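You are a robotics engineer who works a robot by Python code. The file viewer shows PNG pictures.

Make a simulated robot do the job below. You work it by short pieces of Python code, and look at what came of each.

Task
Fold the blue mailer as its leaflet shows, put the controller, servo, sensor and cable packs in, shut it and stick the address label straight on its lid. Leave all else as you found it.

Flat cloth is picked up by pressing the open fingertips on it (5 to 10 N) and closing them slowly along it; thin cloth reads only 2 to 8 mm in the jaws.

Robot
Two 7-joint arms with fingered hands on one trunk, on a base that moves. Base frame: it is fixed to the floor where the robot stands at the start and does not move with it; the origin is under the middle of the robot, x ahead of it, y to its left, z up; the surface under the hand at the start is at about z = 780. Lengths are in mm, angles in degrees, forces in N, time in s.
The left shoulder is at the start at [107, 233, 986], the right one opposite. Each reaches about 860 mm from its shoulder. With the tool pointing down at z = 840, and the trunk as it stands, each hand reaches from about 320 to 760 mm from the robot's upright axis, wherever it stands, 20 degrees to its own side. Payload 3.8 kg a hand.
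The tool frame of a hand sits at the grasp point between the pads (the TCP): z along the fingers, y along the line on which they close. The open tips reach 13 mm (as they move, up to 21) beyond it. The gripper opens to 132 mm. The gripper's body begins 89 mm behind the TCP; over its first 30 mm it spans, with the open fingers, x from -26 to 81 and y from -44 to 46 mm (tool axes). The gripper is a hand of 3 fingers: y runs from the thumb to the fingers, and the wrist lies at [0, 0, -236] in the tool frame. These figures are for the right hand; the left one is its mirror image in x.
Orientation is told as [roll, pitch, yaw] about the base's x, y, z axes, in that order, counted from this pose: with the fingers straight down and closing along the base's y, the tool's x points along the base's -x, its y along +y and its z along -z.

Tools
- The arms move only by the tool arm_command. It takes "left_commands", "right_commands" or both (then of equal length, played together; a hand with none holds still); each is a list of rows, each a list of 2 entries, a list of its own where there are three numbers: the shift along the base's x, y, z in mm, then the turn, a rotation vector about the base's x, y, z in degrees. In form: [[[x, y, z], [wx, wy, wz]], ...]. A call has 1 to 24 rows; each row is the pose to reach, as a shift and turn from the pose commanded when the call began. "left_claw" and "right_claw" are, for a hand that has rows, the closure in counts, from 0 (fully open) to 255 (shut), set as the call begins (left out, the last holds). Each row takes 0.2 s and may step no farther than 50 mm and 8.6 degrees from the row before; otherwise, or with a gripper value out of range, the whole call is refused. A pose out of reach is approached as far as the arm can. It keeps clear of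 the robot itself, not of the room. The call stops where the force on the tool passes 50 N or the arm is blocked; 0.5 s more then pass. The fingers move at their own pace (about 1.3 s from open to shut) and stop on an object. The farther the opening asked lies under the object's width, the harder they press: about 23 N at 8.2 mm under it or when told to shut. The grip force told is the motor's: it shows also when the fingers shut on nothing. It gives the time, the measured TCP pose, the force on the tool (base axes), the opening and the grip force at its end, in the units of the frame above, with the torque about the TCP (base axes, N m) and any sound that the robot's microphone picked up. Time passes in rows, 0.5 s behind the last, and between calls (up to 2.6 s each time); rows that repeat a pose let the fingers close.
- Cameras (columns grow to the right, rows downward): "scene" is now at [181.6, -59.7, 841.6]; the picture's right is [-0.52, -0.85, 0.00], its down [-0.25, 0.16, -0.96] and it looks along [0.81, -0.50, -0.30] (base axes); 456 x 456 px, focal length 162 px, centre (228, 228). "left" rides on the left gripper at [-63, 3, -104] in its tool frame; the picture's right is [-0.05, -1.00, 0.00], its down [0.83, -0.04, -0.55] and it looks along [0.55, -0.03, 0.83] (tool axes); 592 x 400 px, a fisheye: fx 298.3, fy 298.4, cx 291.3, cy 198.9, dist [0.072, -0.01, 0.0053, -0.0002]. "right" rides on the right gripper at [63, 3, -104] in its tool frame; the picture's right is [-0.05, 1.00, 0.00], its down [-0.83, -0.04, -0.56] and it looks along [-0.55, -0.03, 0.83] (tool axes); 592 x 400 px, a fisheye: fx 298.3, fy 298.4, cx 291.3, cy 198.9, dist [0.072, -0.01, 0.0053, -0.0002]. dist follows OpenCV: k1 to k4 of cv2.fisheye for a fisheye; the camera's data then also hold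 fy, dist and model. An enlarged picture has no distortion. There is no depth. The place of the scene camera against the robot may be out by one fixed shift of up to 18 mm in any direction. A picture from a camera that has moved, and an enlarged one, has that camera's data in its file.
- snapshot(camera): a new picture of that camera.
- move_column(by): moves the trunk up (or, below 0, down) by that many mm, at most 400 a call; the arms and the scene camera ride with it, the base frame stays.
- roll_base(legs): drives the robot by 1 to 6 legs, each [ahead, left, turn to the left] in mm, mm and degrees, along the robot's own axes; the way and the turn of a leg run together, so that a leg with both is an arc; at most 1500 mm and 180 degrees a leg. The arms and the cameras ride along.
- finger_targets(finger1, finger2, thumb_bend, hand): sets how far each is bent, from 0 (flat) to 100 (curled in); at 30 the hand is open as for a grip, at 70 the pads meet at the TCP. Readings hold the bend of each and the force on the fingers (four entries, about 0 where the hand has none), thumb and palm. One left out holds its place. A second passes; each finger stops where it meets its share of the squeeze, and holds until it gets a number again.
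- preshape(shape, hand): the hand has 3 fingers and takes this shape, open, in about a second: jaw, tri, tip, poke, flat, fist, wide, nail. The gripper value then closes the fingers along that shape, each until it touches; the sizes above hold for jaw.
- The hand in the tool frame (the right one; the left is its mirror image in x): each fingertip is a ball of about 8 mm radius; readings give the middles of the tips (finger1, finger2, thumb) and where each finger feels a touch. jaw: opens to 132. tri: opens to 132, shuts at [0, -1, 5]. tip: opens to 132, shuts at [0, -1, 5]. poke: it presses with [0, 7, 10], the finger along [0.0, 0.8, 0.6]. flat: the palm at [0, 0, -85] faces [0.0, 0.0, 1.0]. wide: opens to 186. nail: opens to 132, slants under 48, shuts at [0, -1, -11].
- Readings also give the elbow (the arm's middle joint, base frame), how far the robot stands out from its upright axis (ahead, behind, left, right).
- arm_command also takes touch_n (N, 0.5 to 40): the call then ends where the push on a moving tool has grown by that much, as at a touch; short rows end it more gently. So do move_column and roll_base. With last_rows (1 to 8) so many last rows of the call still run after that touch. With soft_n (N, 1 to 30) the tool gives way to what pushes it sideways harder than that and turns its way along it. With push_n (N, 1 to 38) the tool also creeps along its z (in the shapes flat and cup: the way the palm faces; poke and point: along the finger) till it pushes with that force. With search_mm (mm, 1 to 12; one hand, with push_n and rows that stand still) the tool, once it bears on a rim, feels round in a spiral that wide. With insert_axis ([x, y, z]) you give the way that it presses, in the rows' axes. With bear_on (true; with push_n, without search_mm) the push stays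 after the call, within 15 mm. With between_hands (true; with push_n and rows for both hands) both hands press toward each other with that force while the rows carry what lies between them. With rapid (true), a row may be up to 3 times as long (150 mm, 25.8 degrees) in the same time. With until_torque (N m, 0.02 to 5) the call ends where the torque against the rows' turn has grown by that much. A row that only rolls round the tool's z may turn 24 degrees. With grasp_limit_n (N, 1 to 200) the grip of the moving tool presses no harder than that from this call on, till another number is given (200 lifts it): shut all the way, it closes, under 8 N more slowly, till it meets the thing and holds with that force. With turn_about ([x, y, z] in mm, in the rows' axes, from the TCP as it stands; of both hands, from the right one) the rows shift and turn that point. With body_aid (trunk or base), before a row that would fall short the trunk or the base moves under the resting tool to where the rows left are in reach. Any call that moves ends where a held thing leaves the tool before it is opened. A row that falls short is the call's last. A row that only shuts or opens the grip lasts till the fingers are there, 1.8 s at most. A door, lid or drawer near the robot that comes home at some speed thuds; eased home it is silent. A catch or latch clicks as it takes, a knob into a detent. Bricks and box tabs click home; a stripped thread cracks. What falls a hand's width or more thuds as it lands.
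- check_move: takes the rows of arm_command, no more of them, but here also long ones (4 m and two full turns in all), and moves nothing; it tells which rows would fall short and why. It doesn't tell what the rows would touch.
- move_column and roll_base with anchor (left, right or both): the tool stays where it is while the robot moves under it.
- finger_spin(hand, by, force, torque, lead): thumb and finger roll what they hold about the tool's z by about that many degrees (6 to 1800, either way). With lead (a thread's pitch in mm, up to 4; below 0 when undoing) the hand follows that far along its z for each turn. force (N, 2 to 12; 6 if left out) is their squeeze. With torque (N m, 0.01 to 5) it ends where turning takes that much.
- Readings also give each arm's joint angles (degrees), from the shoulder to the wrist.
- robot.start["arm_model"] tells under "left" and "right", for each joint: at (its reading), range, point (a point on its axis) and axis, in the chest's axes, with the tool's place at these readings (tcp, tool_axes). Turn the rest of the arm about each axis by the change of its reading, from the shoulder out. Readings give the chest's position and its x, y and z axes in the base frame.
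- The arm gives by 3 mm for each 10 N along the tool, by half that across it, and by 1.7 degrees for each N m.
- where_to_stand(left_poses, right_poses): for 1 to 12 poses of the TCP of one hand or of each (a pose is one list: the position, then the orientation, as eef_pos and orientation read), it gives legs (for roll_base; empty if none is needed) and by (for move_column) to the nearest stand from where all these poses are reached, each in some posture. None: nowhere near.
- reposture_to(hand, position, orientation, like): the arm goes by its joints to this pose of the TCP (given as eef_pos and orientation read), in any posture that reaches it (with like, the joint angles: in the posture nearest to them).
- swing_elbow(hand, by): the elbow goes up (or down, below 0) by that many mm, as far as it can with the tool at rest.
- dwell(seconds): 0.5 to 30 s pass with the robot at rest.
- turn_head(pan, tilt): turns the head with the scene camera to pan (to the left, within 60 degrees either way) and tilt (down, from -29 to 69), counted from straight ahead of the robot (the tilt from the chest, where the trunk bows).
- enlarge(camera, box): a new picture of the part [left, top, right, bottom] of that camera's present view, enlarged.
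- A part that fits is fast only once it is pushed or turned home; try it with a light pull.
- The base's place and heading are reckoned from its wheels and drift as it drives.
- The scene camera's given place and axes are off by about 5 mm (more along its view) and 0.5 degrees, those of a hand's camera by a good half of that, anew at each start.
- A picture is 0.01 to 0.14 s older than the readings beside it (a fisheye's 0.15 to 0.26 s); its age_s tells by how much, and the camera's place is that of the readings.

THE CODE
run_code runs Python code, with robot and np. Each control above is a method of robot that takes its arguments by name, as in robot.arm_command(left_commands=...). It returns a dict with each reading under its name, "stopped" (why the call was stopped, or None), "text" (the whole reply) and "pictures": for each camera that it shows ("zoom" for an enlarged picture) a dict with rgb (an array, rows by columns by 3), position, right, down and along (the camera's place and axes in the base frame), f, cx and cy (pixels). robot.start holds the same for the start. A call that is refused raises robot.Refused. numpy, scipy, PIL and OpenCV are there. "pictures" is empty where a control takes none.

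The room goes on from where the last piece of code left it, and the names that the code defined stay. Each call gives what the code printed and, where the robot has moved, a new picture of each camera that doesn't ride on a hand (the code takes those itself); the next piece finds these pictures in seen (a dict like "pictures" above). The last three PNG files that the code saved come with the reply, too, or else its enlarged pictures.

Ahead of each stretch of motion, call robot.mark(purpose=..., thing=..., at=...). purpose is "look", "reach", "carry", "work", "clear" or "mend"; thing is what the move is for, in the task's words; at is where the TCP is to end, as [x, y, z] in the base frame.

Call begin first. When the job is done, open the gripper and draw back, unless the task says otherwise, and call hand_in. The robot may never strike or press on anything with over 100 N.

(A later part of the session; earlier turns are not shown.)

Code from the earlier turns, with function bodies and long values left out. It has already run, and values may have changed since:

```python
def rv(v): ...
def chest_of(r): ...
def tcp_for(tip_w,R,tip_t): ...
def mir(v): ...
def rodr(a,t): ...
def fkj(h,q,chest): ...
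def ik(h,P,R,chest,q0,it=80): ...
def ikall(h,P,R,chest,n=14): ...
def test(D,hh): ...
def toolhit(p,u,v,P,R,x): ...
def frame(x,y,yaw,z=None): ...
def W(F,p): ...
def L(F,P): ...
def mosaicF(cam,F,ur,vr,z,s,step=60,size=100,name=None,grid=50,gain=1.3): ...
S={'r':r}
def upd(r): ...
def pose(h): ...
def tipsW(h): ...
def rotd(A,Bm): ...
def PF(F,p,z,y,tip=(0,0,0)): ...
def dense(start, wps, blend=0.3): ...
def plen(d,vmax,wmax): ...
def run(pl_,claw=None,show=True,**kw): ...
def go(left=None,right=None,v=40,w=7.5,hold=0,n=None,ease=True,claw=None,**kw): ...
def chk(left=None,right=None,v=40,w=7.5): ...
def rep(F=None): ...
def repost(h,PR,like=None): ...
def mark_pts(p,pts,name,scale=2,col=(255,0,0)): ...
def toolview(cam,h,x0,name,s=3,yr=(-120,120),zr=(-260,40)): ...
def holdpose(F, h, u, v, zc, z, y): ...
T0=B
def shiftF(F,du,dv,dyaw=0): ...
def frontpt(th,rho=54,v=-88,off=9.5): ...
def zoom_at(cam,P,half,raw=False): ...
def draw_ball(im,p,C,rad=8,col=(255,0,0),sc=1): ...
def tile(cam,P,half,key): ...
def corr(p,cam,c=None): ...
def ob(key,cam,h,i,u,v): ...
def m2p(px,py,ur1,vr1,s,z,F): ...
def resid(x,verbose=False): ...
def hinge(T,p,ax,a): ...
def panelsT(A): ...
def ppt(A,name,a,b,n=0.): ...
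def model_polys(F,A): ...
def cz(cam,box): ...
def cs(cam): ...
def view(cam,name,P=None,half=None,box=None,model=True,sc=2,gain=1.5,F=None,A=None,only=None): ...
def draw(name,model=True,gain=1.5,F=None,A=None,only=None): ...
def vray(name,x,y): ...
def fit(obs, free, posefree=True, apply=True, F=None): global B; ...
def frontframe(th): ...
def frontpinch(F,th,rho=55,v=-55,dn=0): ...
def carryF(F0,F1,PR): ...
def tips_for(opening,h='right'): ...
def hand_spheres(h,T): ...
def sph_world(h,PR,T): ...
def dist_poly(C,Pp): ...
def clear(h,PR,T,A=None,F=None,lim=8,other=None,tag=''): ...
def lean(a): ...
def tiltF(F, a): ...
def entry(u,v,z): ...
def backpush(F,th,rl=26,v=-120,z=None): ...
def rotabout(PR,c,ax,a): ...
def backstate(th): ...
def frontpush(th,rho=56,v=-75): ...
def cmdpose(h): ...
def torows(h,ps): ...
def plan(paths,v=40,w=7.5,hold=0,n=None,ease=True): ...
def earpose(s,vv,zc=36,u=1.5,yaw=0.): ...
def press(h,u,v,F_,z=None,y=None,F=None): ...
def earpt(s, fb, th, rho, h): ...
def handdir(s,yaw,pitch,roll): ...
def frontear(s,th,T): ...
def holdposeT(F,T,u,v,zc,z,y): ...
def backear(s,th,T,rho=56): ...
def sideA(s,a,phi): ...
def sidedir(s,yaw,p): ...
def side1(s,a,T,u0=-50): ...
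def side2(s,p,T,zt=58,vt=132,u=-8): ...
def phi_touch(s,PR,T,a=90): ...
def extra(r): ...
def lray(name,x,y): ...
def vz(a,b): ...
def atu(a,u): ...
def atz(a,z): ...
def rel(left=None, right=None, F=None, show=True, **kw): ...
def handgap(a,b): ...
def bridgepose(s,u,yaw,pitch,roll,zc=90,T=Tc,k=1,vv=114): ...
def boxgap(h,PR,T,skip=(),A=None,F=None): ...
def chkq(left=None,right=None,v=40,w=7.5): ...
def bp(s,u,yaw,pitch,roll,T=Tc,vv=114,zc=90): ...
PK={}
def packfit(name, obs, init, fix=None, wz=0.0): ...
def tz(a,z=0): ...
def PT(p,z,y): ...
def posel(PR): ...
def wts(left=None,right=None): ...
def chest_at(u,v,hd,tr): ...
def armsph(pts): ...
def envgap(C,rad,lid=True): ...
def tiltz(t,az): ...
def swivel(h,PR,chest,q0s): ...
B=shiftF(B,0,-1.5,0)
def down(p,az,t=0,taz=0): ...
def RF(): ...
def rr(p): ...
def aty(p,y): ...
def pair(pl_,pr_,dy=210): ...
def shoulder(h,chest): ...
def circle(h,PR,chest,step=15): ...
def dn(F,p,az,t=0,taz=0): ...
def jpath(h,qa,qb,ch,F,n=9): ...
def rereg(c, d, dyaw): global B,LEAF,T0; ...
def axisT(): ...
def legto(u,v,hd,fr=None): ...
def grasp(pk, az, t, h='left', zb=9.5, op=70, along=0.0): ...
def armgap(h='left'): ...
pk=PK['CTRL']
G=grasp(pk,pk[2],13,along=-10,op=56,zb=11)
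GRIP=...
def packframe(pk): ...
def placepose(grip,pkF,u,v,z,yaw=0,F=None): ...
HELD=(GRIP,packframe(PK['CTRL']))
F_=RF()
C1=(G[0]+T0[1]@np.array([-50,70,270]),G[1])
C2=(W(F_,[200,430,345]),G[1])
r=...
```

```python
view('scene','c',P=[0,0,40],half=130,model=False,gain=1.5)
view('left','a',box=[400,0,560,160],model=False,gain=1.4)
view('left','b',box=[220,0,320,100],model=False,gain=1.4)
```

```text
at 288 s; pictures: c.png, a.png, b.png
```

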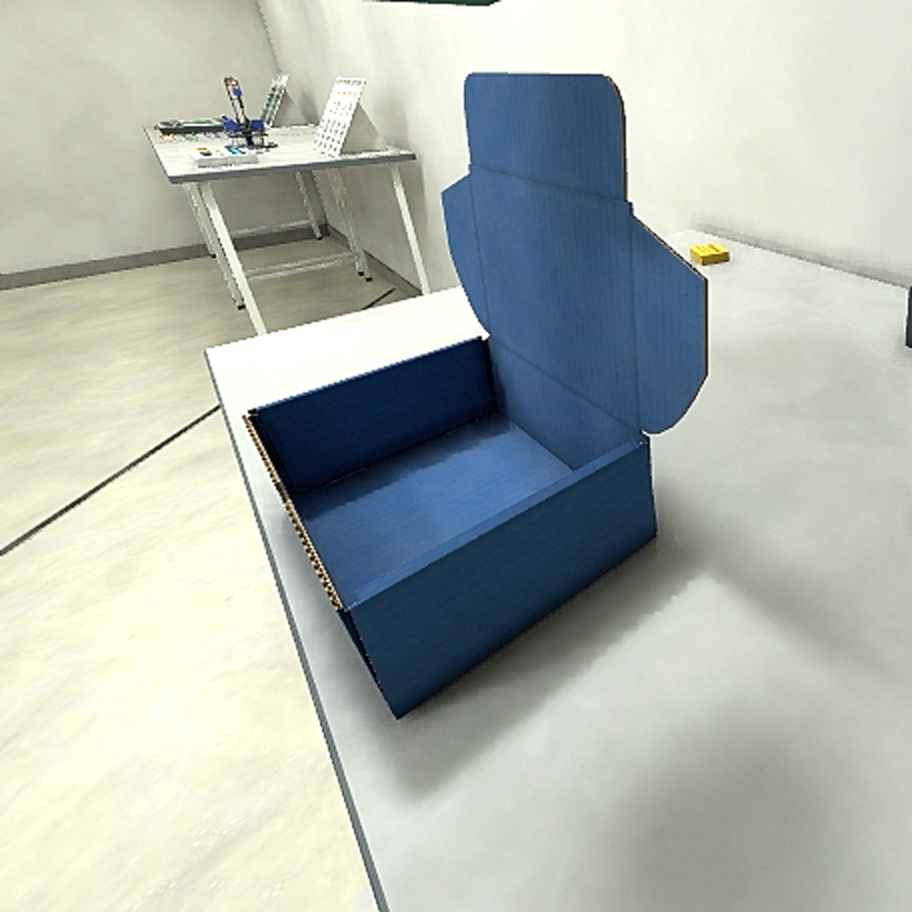

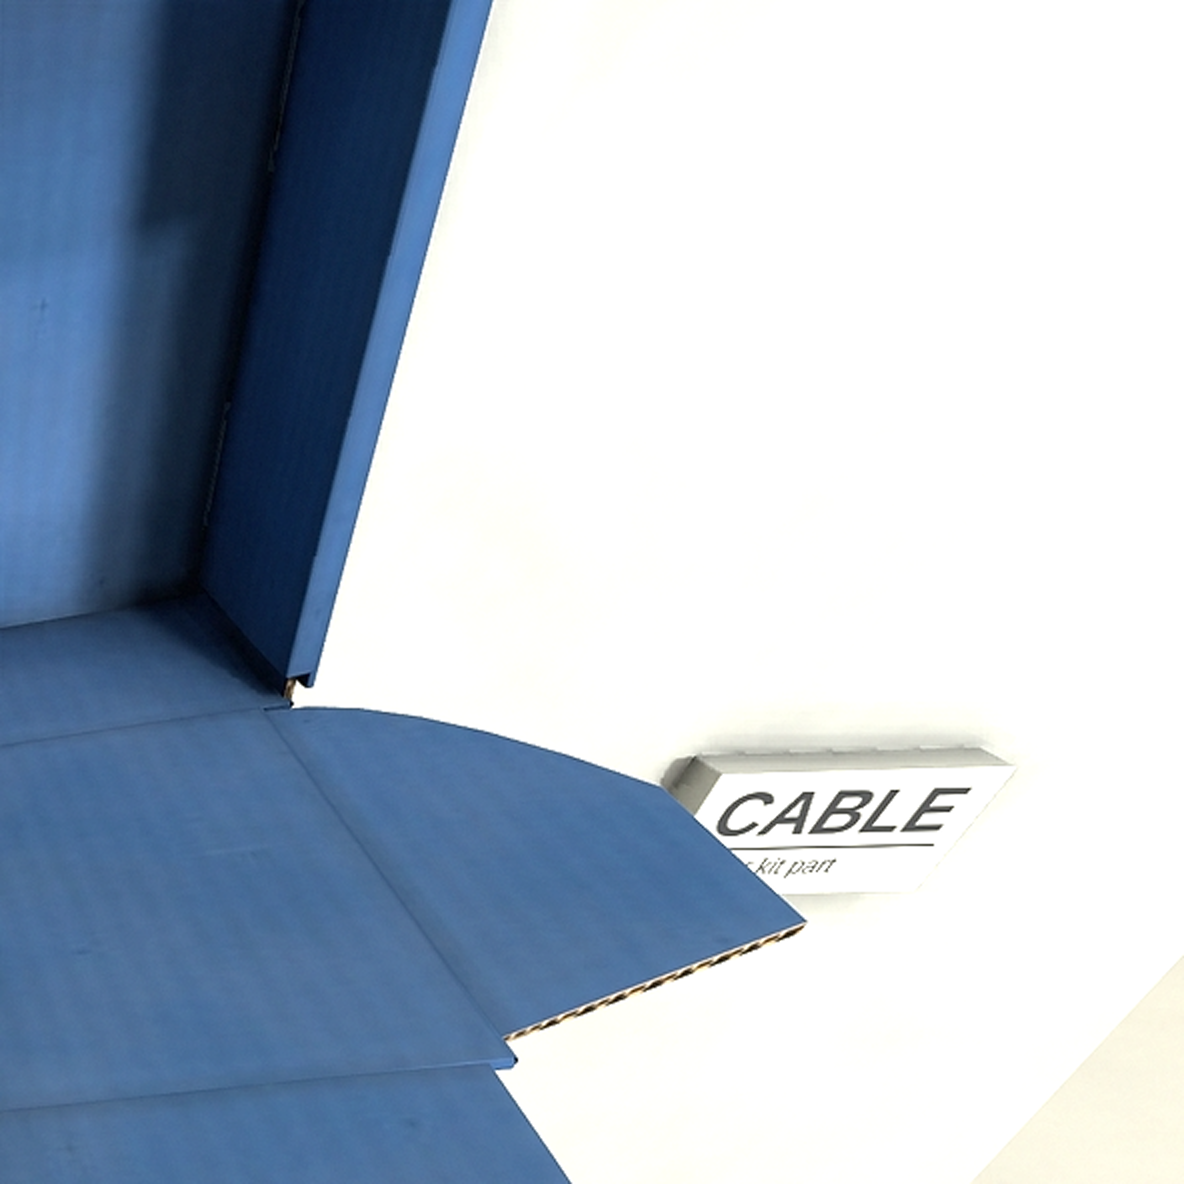

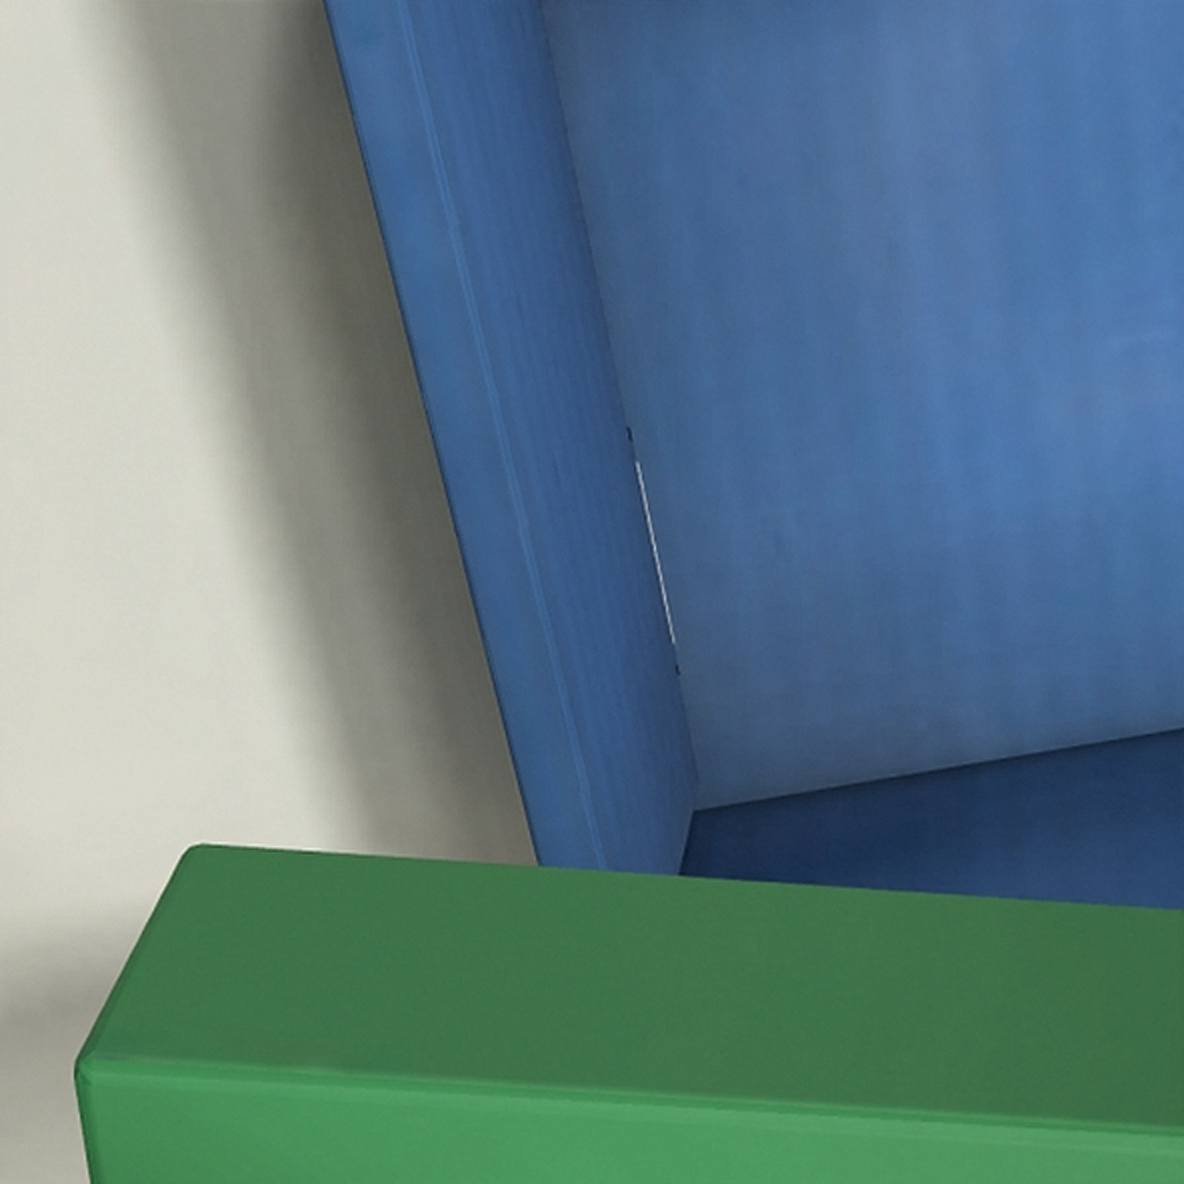

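```python
Bold=B
fit([('a',308,686,'sL',78.3,197),('a',806,924,'dL',272,174),('a',658,786,'dL',217,174),('a',515,1062,'lid',301,109),('a',292,705,'back',152,118),('b',629,428,'base',24,-112.5,1.5),('b',679,674,'base',55,-112.5,1.5),
     ('c',398,716,'sR',-78.3,-121),('c',352,606,'sR',-78.3,-197),('c',655,535,'sR',78.3,-121),('c',252,411,'sL',-78.3,197)],['back','lid'])
Th=np.array(S['r']['left_fingertips'])
PL=placepose(*HELD,21,-32,4); print(L(B,PL[0]))
for op in (52,66): print(op,boxgap('left',PL,tips_for(op,'left'),skip=('f1tip','f2tip','thtip','f1d','f2d','thd')))
clear('left',PL,tips_for(66,'left'),lim=15)
P1=placepose(*HELD,5,-30,130); P2=placepose(*HELD,17,-31,50)
print([boxgap('left',p,Th)[0] for p in plan({'left':[P1,P2,PL]})['left']]); print(chkq(left=[P1,P2,PL]))
```

```text
shift [ -0.5 -13.8   0.7] {'back': np.float64(88.0), 'lid': np.float64(-2.5)} res [3.  0.6 0.9 1.  0.5 3.8 3.  2.6 2.5 1.3 4.9]
box in table frame [-38.8  -3.1] 1.7
[ 14.4 -31.8  22.3]
52 (18.4, np.str_('f1J2'), 'iR')
66 (16.0, np.str_('f1J2'), 'iR')
 left {'thtip-base': 5, 'f1tip-base': 6, 'thtip-table': 8, 'f1tip-table': 9, 'f2tip-base': 11}
[81.4, 78.3, 74.8, 71.3, 67.5, 64.0, 48.7, 32.1, 19.6, 5.2]
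10 rows; left hand would fall short: row 2, 3, 4, 5, 6, 7 (row 2: joint 2 at its end (1 is at the shoulder); short by 9.0 mm and 1.0 degrees; another posture of the arm reaches the last pose; with body_aid the robot looks for a place from which the rows are in reach)
at 288 s; pictures: scene
```

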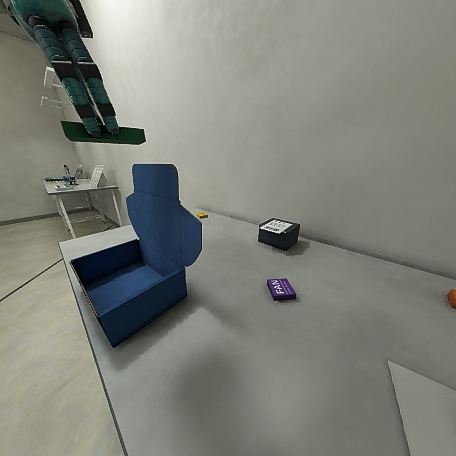

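```python
PL=placepose(*HELD,22,-41,4); P2=placepose(*HELD,19,-38,50)
for va,vb in ((10,-10),(40,10),(60,30)):
    P0=placepose(*HELD,5,va,270); P1=placepose(*HELD,10,vb,150)
    print(va,vb,chkq(left=[P0,P1,P2,PL])[:200])
```

```text
10 -10 11 rows; left hand would fall short: row 2, 3, 4, 5, 6, 7, 8, 9 (row 2: joint 2 at its end (1 is at the shoulder); short by 20.0 mm and 3.0 degrees; another posture of the arm reaches the last pose; w
40 10 11 rows; left hand would fall short: row 2, 3, 4, 5, 6, 7, 8, 9, 10, 11 (row 2: joint 2 at its end (1 is at the shoulder); short by 24.0 mm and 3.0 degrees; another posture of the arm reaches the last
60 30 12 rows; left hand would fall short: row 2, 3, 4, 5, 6, 7, 8, 9, 10, 11 (row 2: joint 2 at its end (1 is at the shoulder); short by 20.0 mm and 2.0 degrees; another posture of the arm reaches the last
at 288 s; pictures: scene
```

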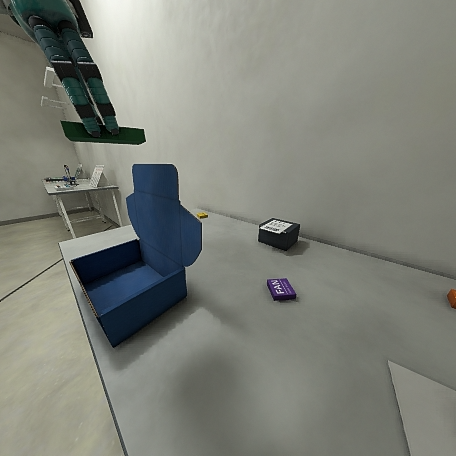

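```python
for ua,va,ub,vb in ((20,-65,20,-55),(20,-85,20,-65),(22,-100,22,-80)):
    P0=placepose(*HELD,ua,va,270); P1=placepose(*HELD,ub,vb,150); P2=placepose(*HELD,20,-45,70)
    print(va,vb,chkq(left=[P0,P1,P2,PL])[:200])
print(L(B,pose('left')[0]),L(B,np.array(S['r']['left_elbow'])),L(B,shoulder('left',chest_of(S['r']))))
```

```text
-65 -55 10 rows; left hand would fall short: row 3, 4, 5, 6, 7, 8 (row 3: joint 2, 4 at its end (1 is at the shoulder); short by 13.0 mm and 1.0 degrees; another posture of the arm reaches the last pose; with
-85 -65 10 rows; left hand would fall short: row 3, 4, 5, 6, 7, 8, 9, 10 (row 3: joint 2, 4 at its end (1 is at the shoulder); short by 37.0 mm and 3.0 degrees; another posture of the arm reaches the last pos
-100 -80 10 rows; left hand would fall short: row 2, 3, 4, 5, 6, 7, 8, 9, 10 (row 2: joint 4 at its end (1 is at the shoulder); short by 16.0 mm and 3.0 degrees; another posture of the arm reaches the last pos
[  2.3 -58.7 345.7] [-293.5   94.5  467. ] [-215.2 -201.9  399. ]
at 288 s; pictures: scene
```

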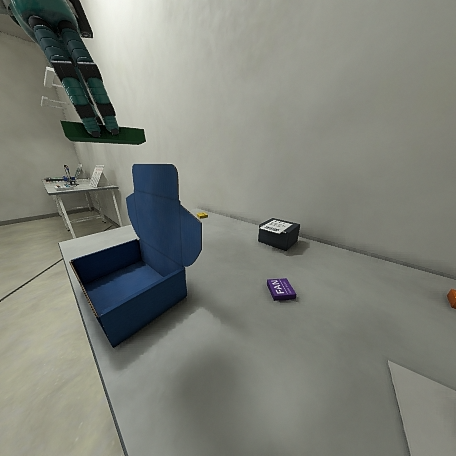

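```python
r=upd(robot.roll_base(legs=[legto(-435,-430,-10)],anchor='left')); print(r['stopped'],r['t'],axisT()); rep()
P1=placepose(*HELD,12,-42,150); P2=placepose(*HELD,20,-41,45)
print(chkq(left=[P1,P2,PL])[:200])
view('left','a',model=True,gain=1.3)
```

```text
None 291.5 [-428.2 -433.8   -9.9]
t 291.5 stopped: None
 left tcp [  4.2 -57.5 343.5] z [0.2, -0.1, -0.98] y [-0.23, -0.97, 0.05] F [-0.3  0.2 -0.3] open 51.1 ff [6.9, 7.1, 0.0, 0.0, 14.0, 0.0]
      tips [[-14.4, -87.5, 337.6], [9.2, -91.8, 342.2], [13.2, -23.2, 338.1]] q [106, 119, -81, 120, 111, -87, -67]
 right tcp [-450.4 -734.2 -243.4] z [-0.04, 0.16, -0.99] y [-0.99, -0.1, 0.02] F [-0.6  0.  -0.9] open 29.8 ff [0.0, 0.0, 0.0, 0.0, 0.1, 0.1]
      tips [[-471.3, -747.9, -249.5], [-474.7, -724.0, -246.1], [-427.4, -730.2, -247.4]] q [-35, 28, -12, 104, -150, 59, -14]
10 rows; every row is in reach
at 292 s; pictures: scene, a.png
```

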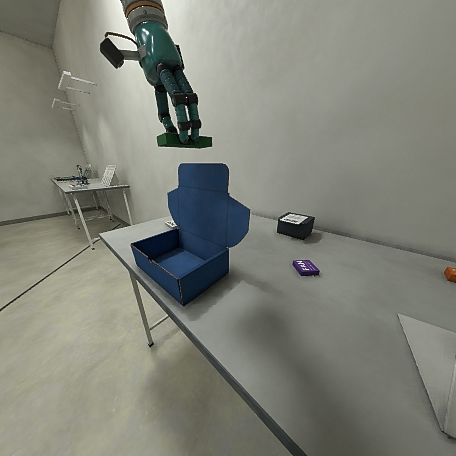

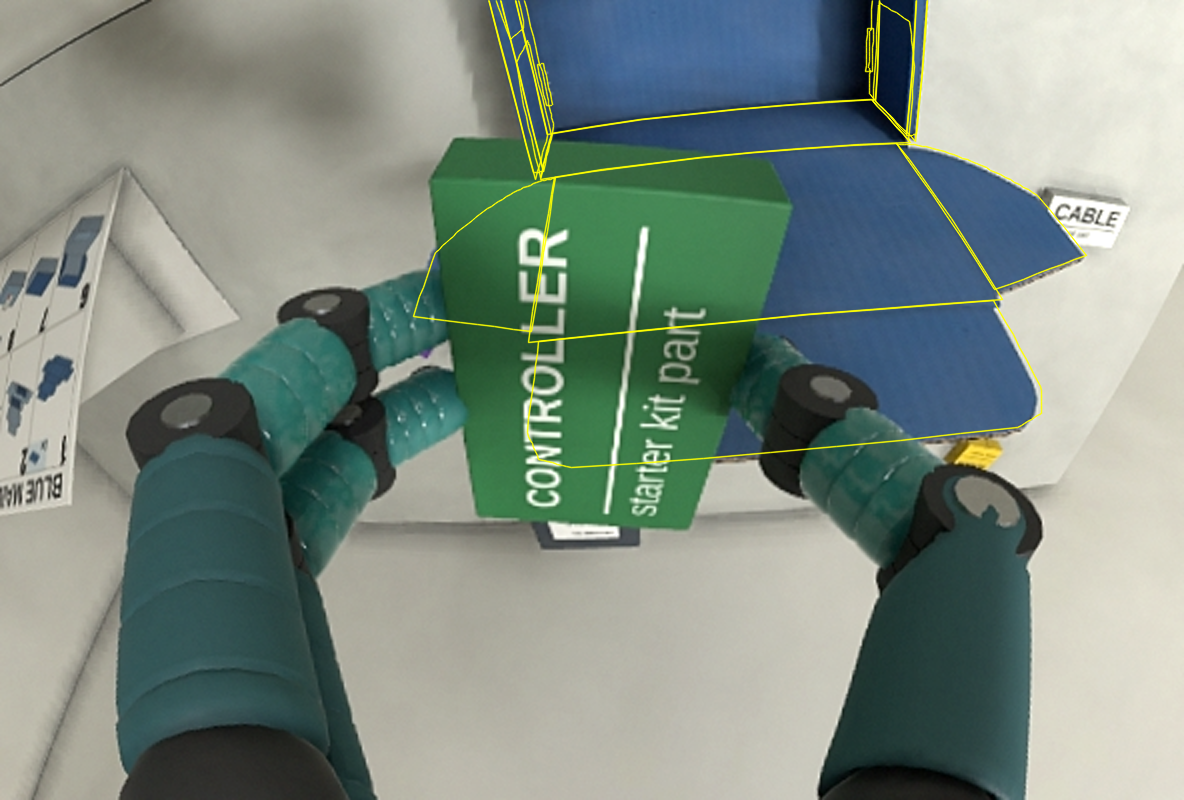

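```python
r=go(left=[P1,P2],show=False); 
r=go(left=[PL],v=18); 
view('left','a',model=False,gain=1.6)
```

```text
t 294.8 stopped: None
 left tcp [ 14.5 -37.1  20.2] z [0.22, -0.04, -0.98] y [0.0, -1.0, 0.04] F [-0.5 -1.1  0.2] open 51.4 ff [6.8, 7.2, 0.1, 0.0, 14.0, 0.1]
      tips [[3.5, -70.6, 14.0], [27.4, -69.2, 18.7], [15.2, -1.5, 15.1]] q [73, 98, -109, 116, 68, -35, -32]
 right tcp [-450.7 -734.  -243.4] z [-0.04, 0.16, -0.99] y [-0.99, -0.1, 0.02] F [ 0.9 -0.1 -0.9] open 29.8 ff [0.0, 0.0, 0.0, 0.1, 0.0, 0.1]
      tips [[-471.7, -747.7, -249.5], [-475.1, -723.9, -246.1], [-427.8, -730.0, -247.4]] q [-35, 28, -12, 102, -150, 59, -15]
at 295 s; pictures: scene, a.png
```

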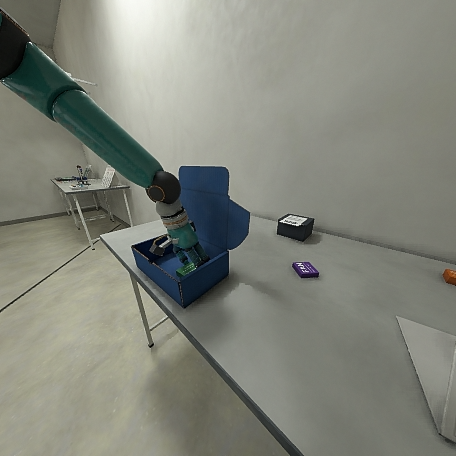

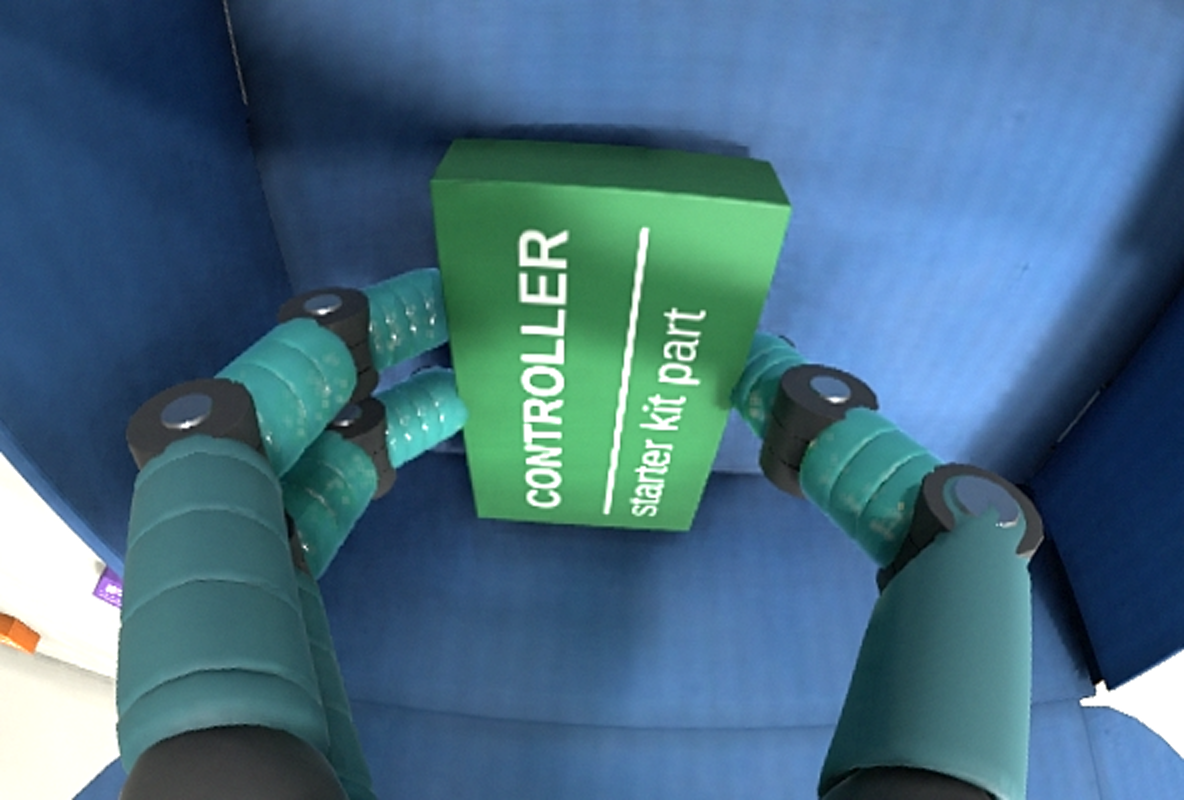

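```python
robot.mark(purpose='clear',thing='controller pack',at=W(B,[0,-40,150]).round(0).tolist())
r=rel(left=[([0,0,-1.2],[0,0,0])]*2,left_claw=118,show=False); print(r['left_opening'],r['stopped'])
F_=RF(); Pn=pose('left'); U1=(Pn[0]+B[1]@np.array([-8,0,110]),Pn[1])
U2=PF(F_,[340,340,340],tiltz(14,-42),[np.cos(np.radians(-132)),np.sin(np.radians(-132)),0])
print([boxgap('left',p,tips_for(70,'left'))[0] for p in plan({'left':[U1,U2]})['left']]); c=chkq(left=[U1,U2]); print(c[:200])
print(circle('left',grasp(PK['SERVO'],-90,13),chest_at(-285,-510,-48,200)))
if r['left_opening']>62 and 'every row' in c:
    robot.mark(purpose='reach',thing='servo pack',at=W(T0,[426,-609,16]).round(0).tolist())
    r=go(left=[U1,U2]); view('scene','c',P=[0,0,40],half=130,model=False,gain=1.5)
```

```text
70.7 None
[9.7, 20.6, 39.3, 59.7, 61.6, 59.6, 57.9, 56.5, 55.6, 63.8, 73.5]
11 rows; every row is in reach
(584, [86, 86, 86, 86, 86, 86, 86, 83, 72, 59, 45, 30, 14, -2, -18])
t 300.0 stopped: None
 left tcp [   2.6 -153.6  338.4] z [0.15, -0.19, -0.97] y [-0.81, -0.59, -0.01] F [1.1 0.5 0.8] open 70.8 ff [0.0, 0.1, 0.0, 0.1, 0.0, 0.0]
      tips [[-38.4, -171.1, 330.4], [-25.3, -189.8, 335.3], [39.2, -127.6, 334.8]] q [100, 108, -74, 124, 115, -82, -94]
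 right tcp [-444.8 -735.1 -240.8] z [-0.03, 0.16, -0.99] y [-1.0, -0.1, 0.01] F [-1.4  0.6  0.1] open 29.8 ff [0.0, 0.0, 0.1, 0.0, 0.0, 0.0]
      tips [[-465.7, -748.8, -247.1], [-469.2, -725.0, -243.8], [-421.8, -731.1, -244.5]] q [-35, 28, -12, 103, -150, 59, -15]
at 300 s; pictures: scene, c.png
```

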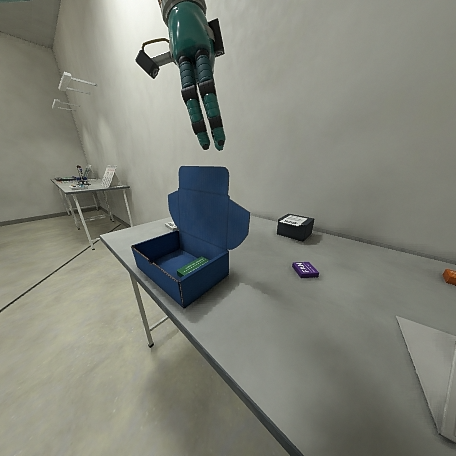

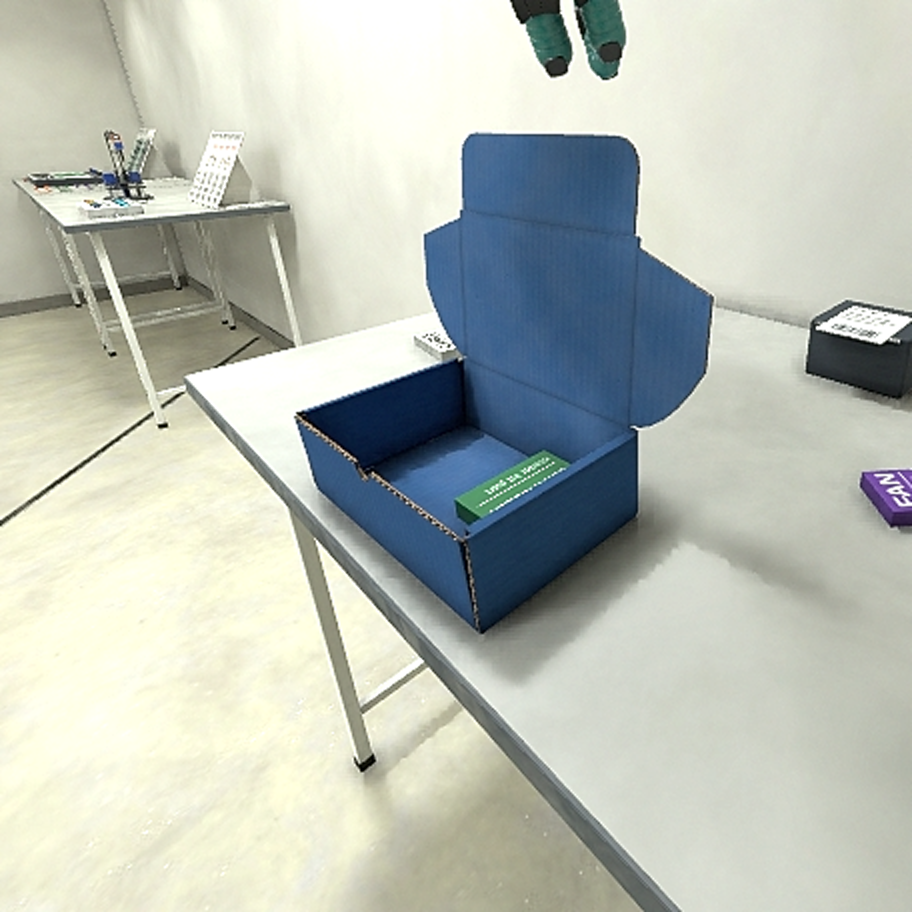

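```python
view('scene','lab1',P=L(B,W(T0,[440,-140,50])),half=60,model=False,gain=1.0)
view('left','lab2',P=L(B,W(T0,[440,-140,50])),half=60,model=False,gain=1.0)
```

```text
at 300 s; pictures: lab1.png, lab2.png
```

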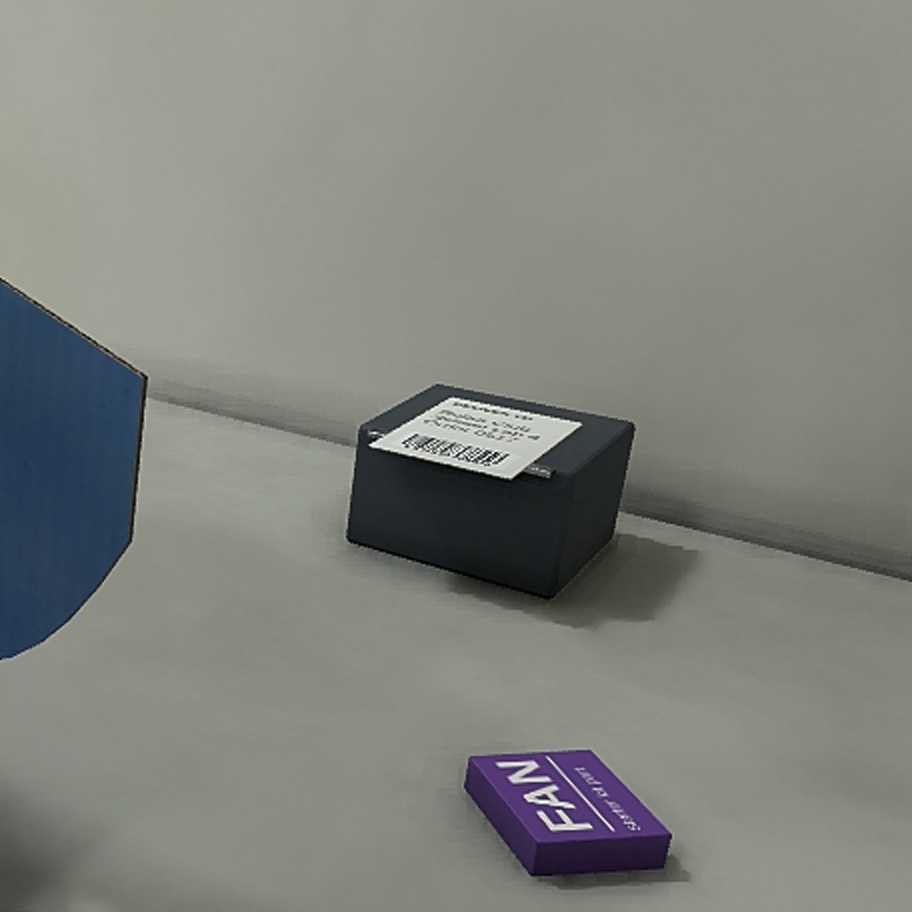

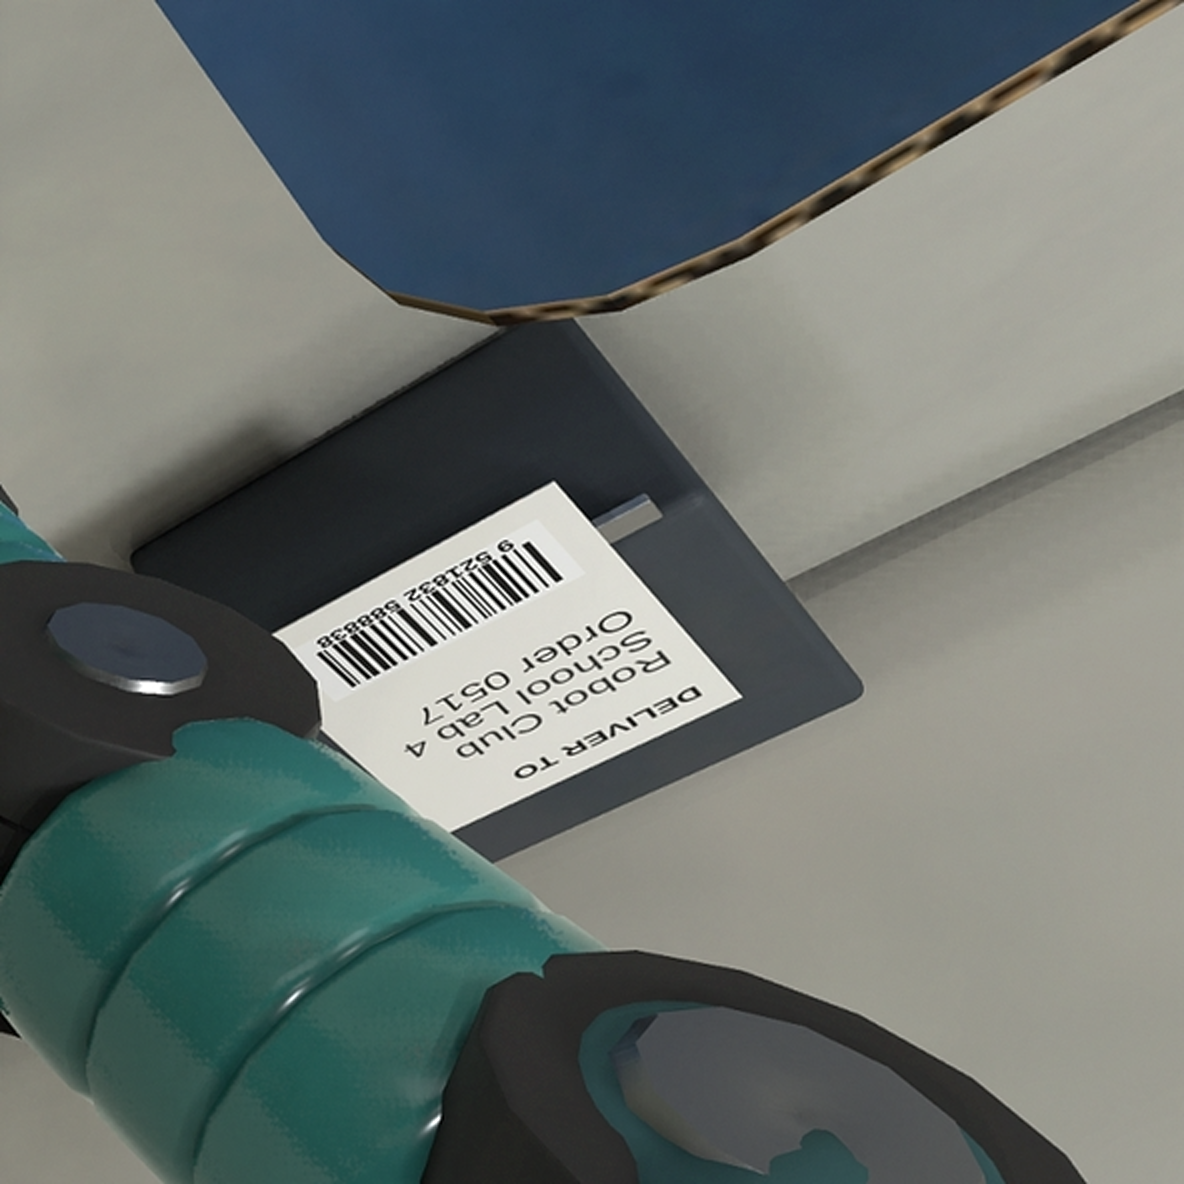

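```python
r=upd(robot.roll_base(legs=[legto(-287,-512,-48)])); print(r['stopped'],r['t'],axisT()); rep(T0)
view('left','a',P=L(B,W(T0,[426,-609,10])),half=50,model=False,gain=1.2)
view('left','d',model=False,gain=1.2)
```

```text
None 302.6 [-286.4 -513.6  -46.6]
t 302.6 stopped: None
 left tcp [ 196.4 -531.1  338.5] z [0.02, -0.24, -0.97] y [-1.0, -0.02, -0.01] F [0.  0.1 0.2] open 70.8 ff [0.1, 0.1, 0.0, 0.0, 0.1, 0.1]
      tips [[152.9, -521.5, 330.4], [152.7, -544.5, 335.2], [241.3, -531.2, 335.0]] q [100, 108, -74, 124, 115, -82, -94]
 right tcp [-505.7 -746.9 -240.7] z [0.07, 0.15, -0.99] y [-0.87, 0.5, 0.01] F [ 1.6  0.5 -0.6] open 29.8 ff [0.0, 0.0, 0.1, 0.1, 0.0, 0.0]
      tips [[-530.7, -745.9, -247.0], [-519.6, -724.5, -243.7], [-484.7, -757.0, -244.4]] q [-35, 28, -12, 103, -150, 59, -15]
at 303 s; pictures: scene, a.png, d.png
```

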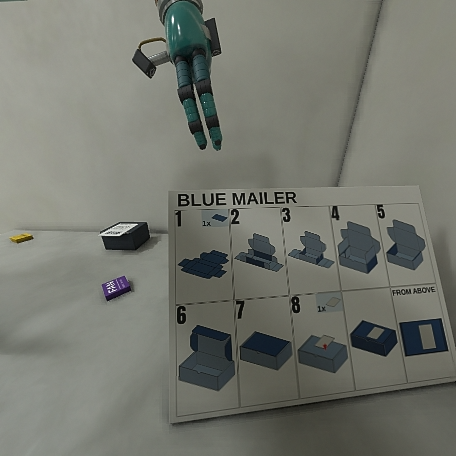

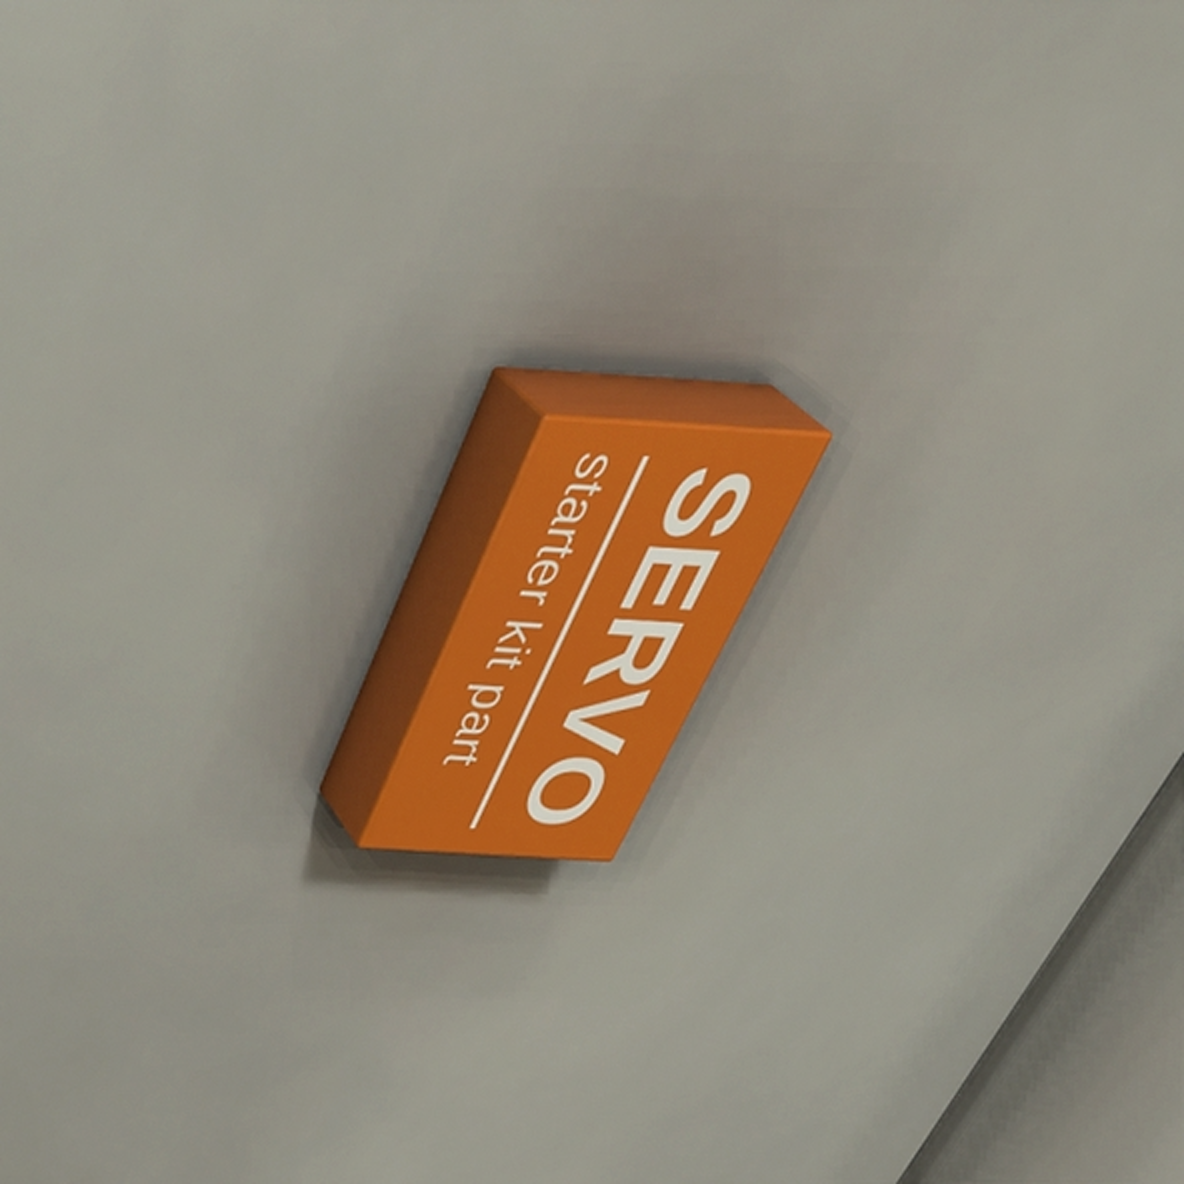

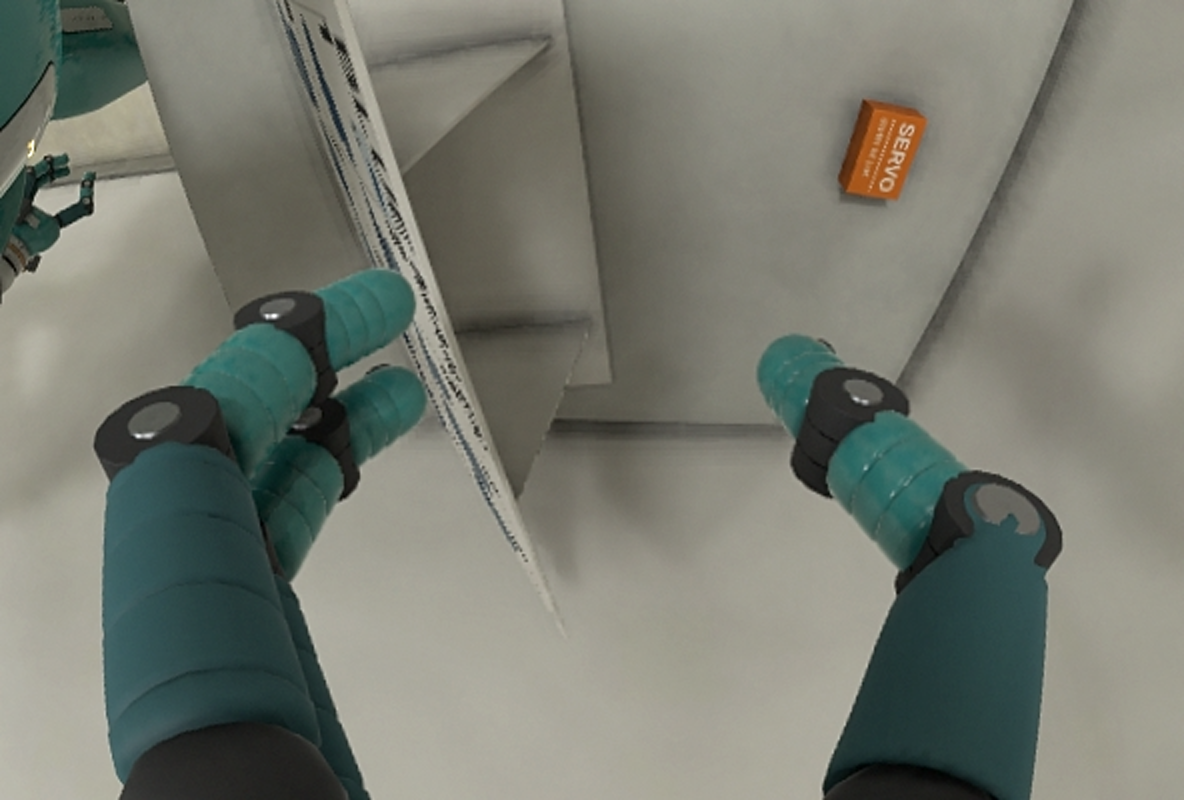

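```python
packfit('SERVO',[('a',543,416,-1,1,1),('a',832,433,1,1,1),('a',611,862,1,-1,1),('a',360,847,-1,-1,1),('a',496,367,-1,1,0),('a',770,385,1,1,0),('a',320,788,-1,-1,0)],PK['SERVO'])
view('scene','lf1',box=[385,285,456,365],model=False,gain=1.3)
view('scene','lf2',box=[285,285,405,385],model=False,gain=1.3)
view('scene','lf3',box=[172,298,292,408],model=False,gain=1.3)
```

```text
SERVO [ 425.1 -602.4    0.2   45.1   69.1   21.4] res [0.4 0.1 0.2 0.2 0.2 0.  0.2]
at 303 s; pictures: lf1.png, lf2.png, lf3.png
```

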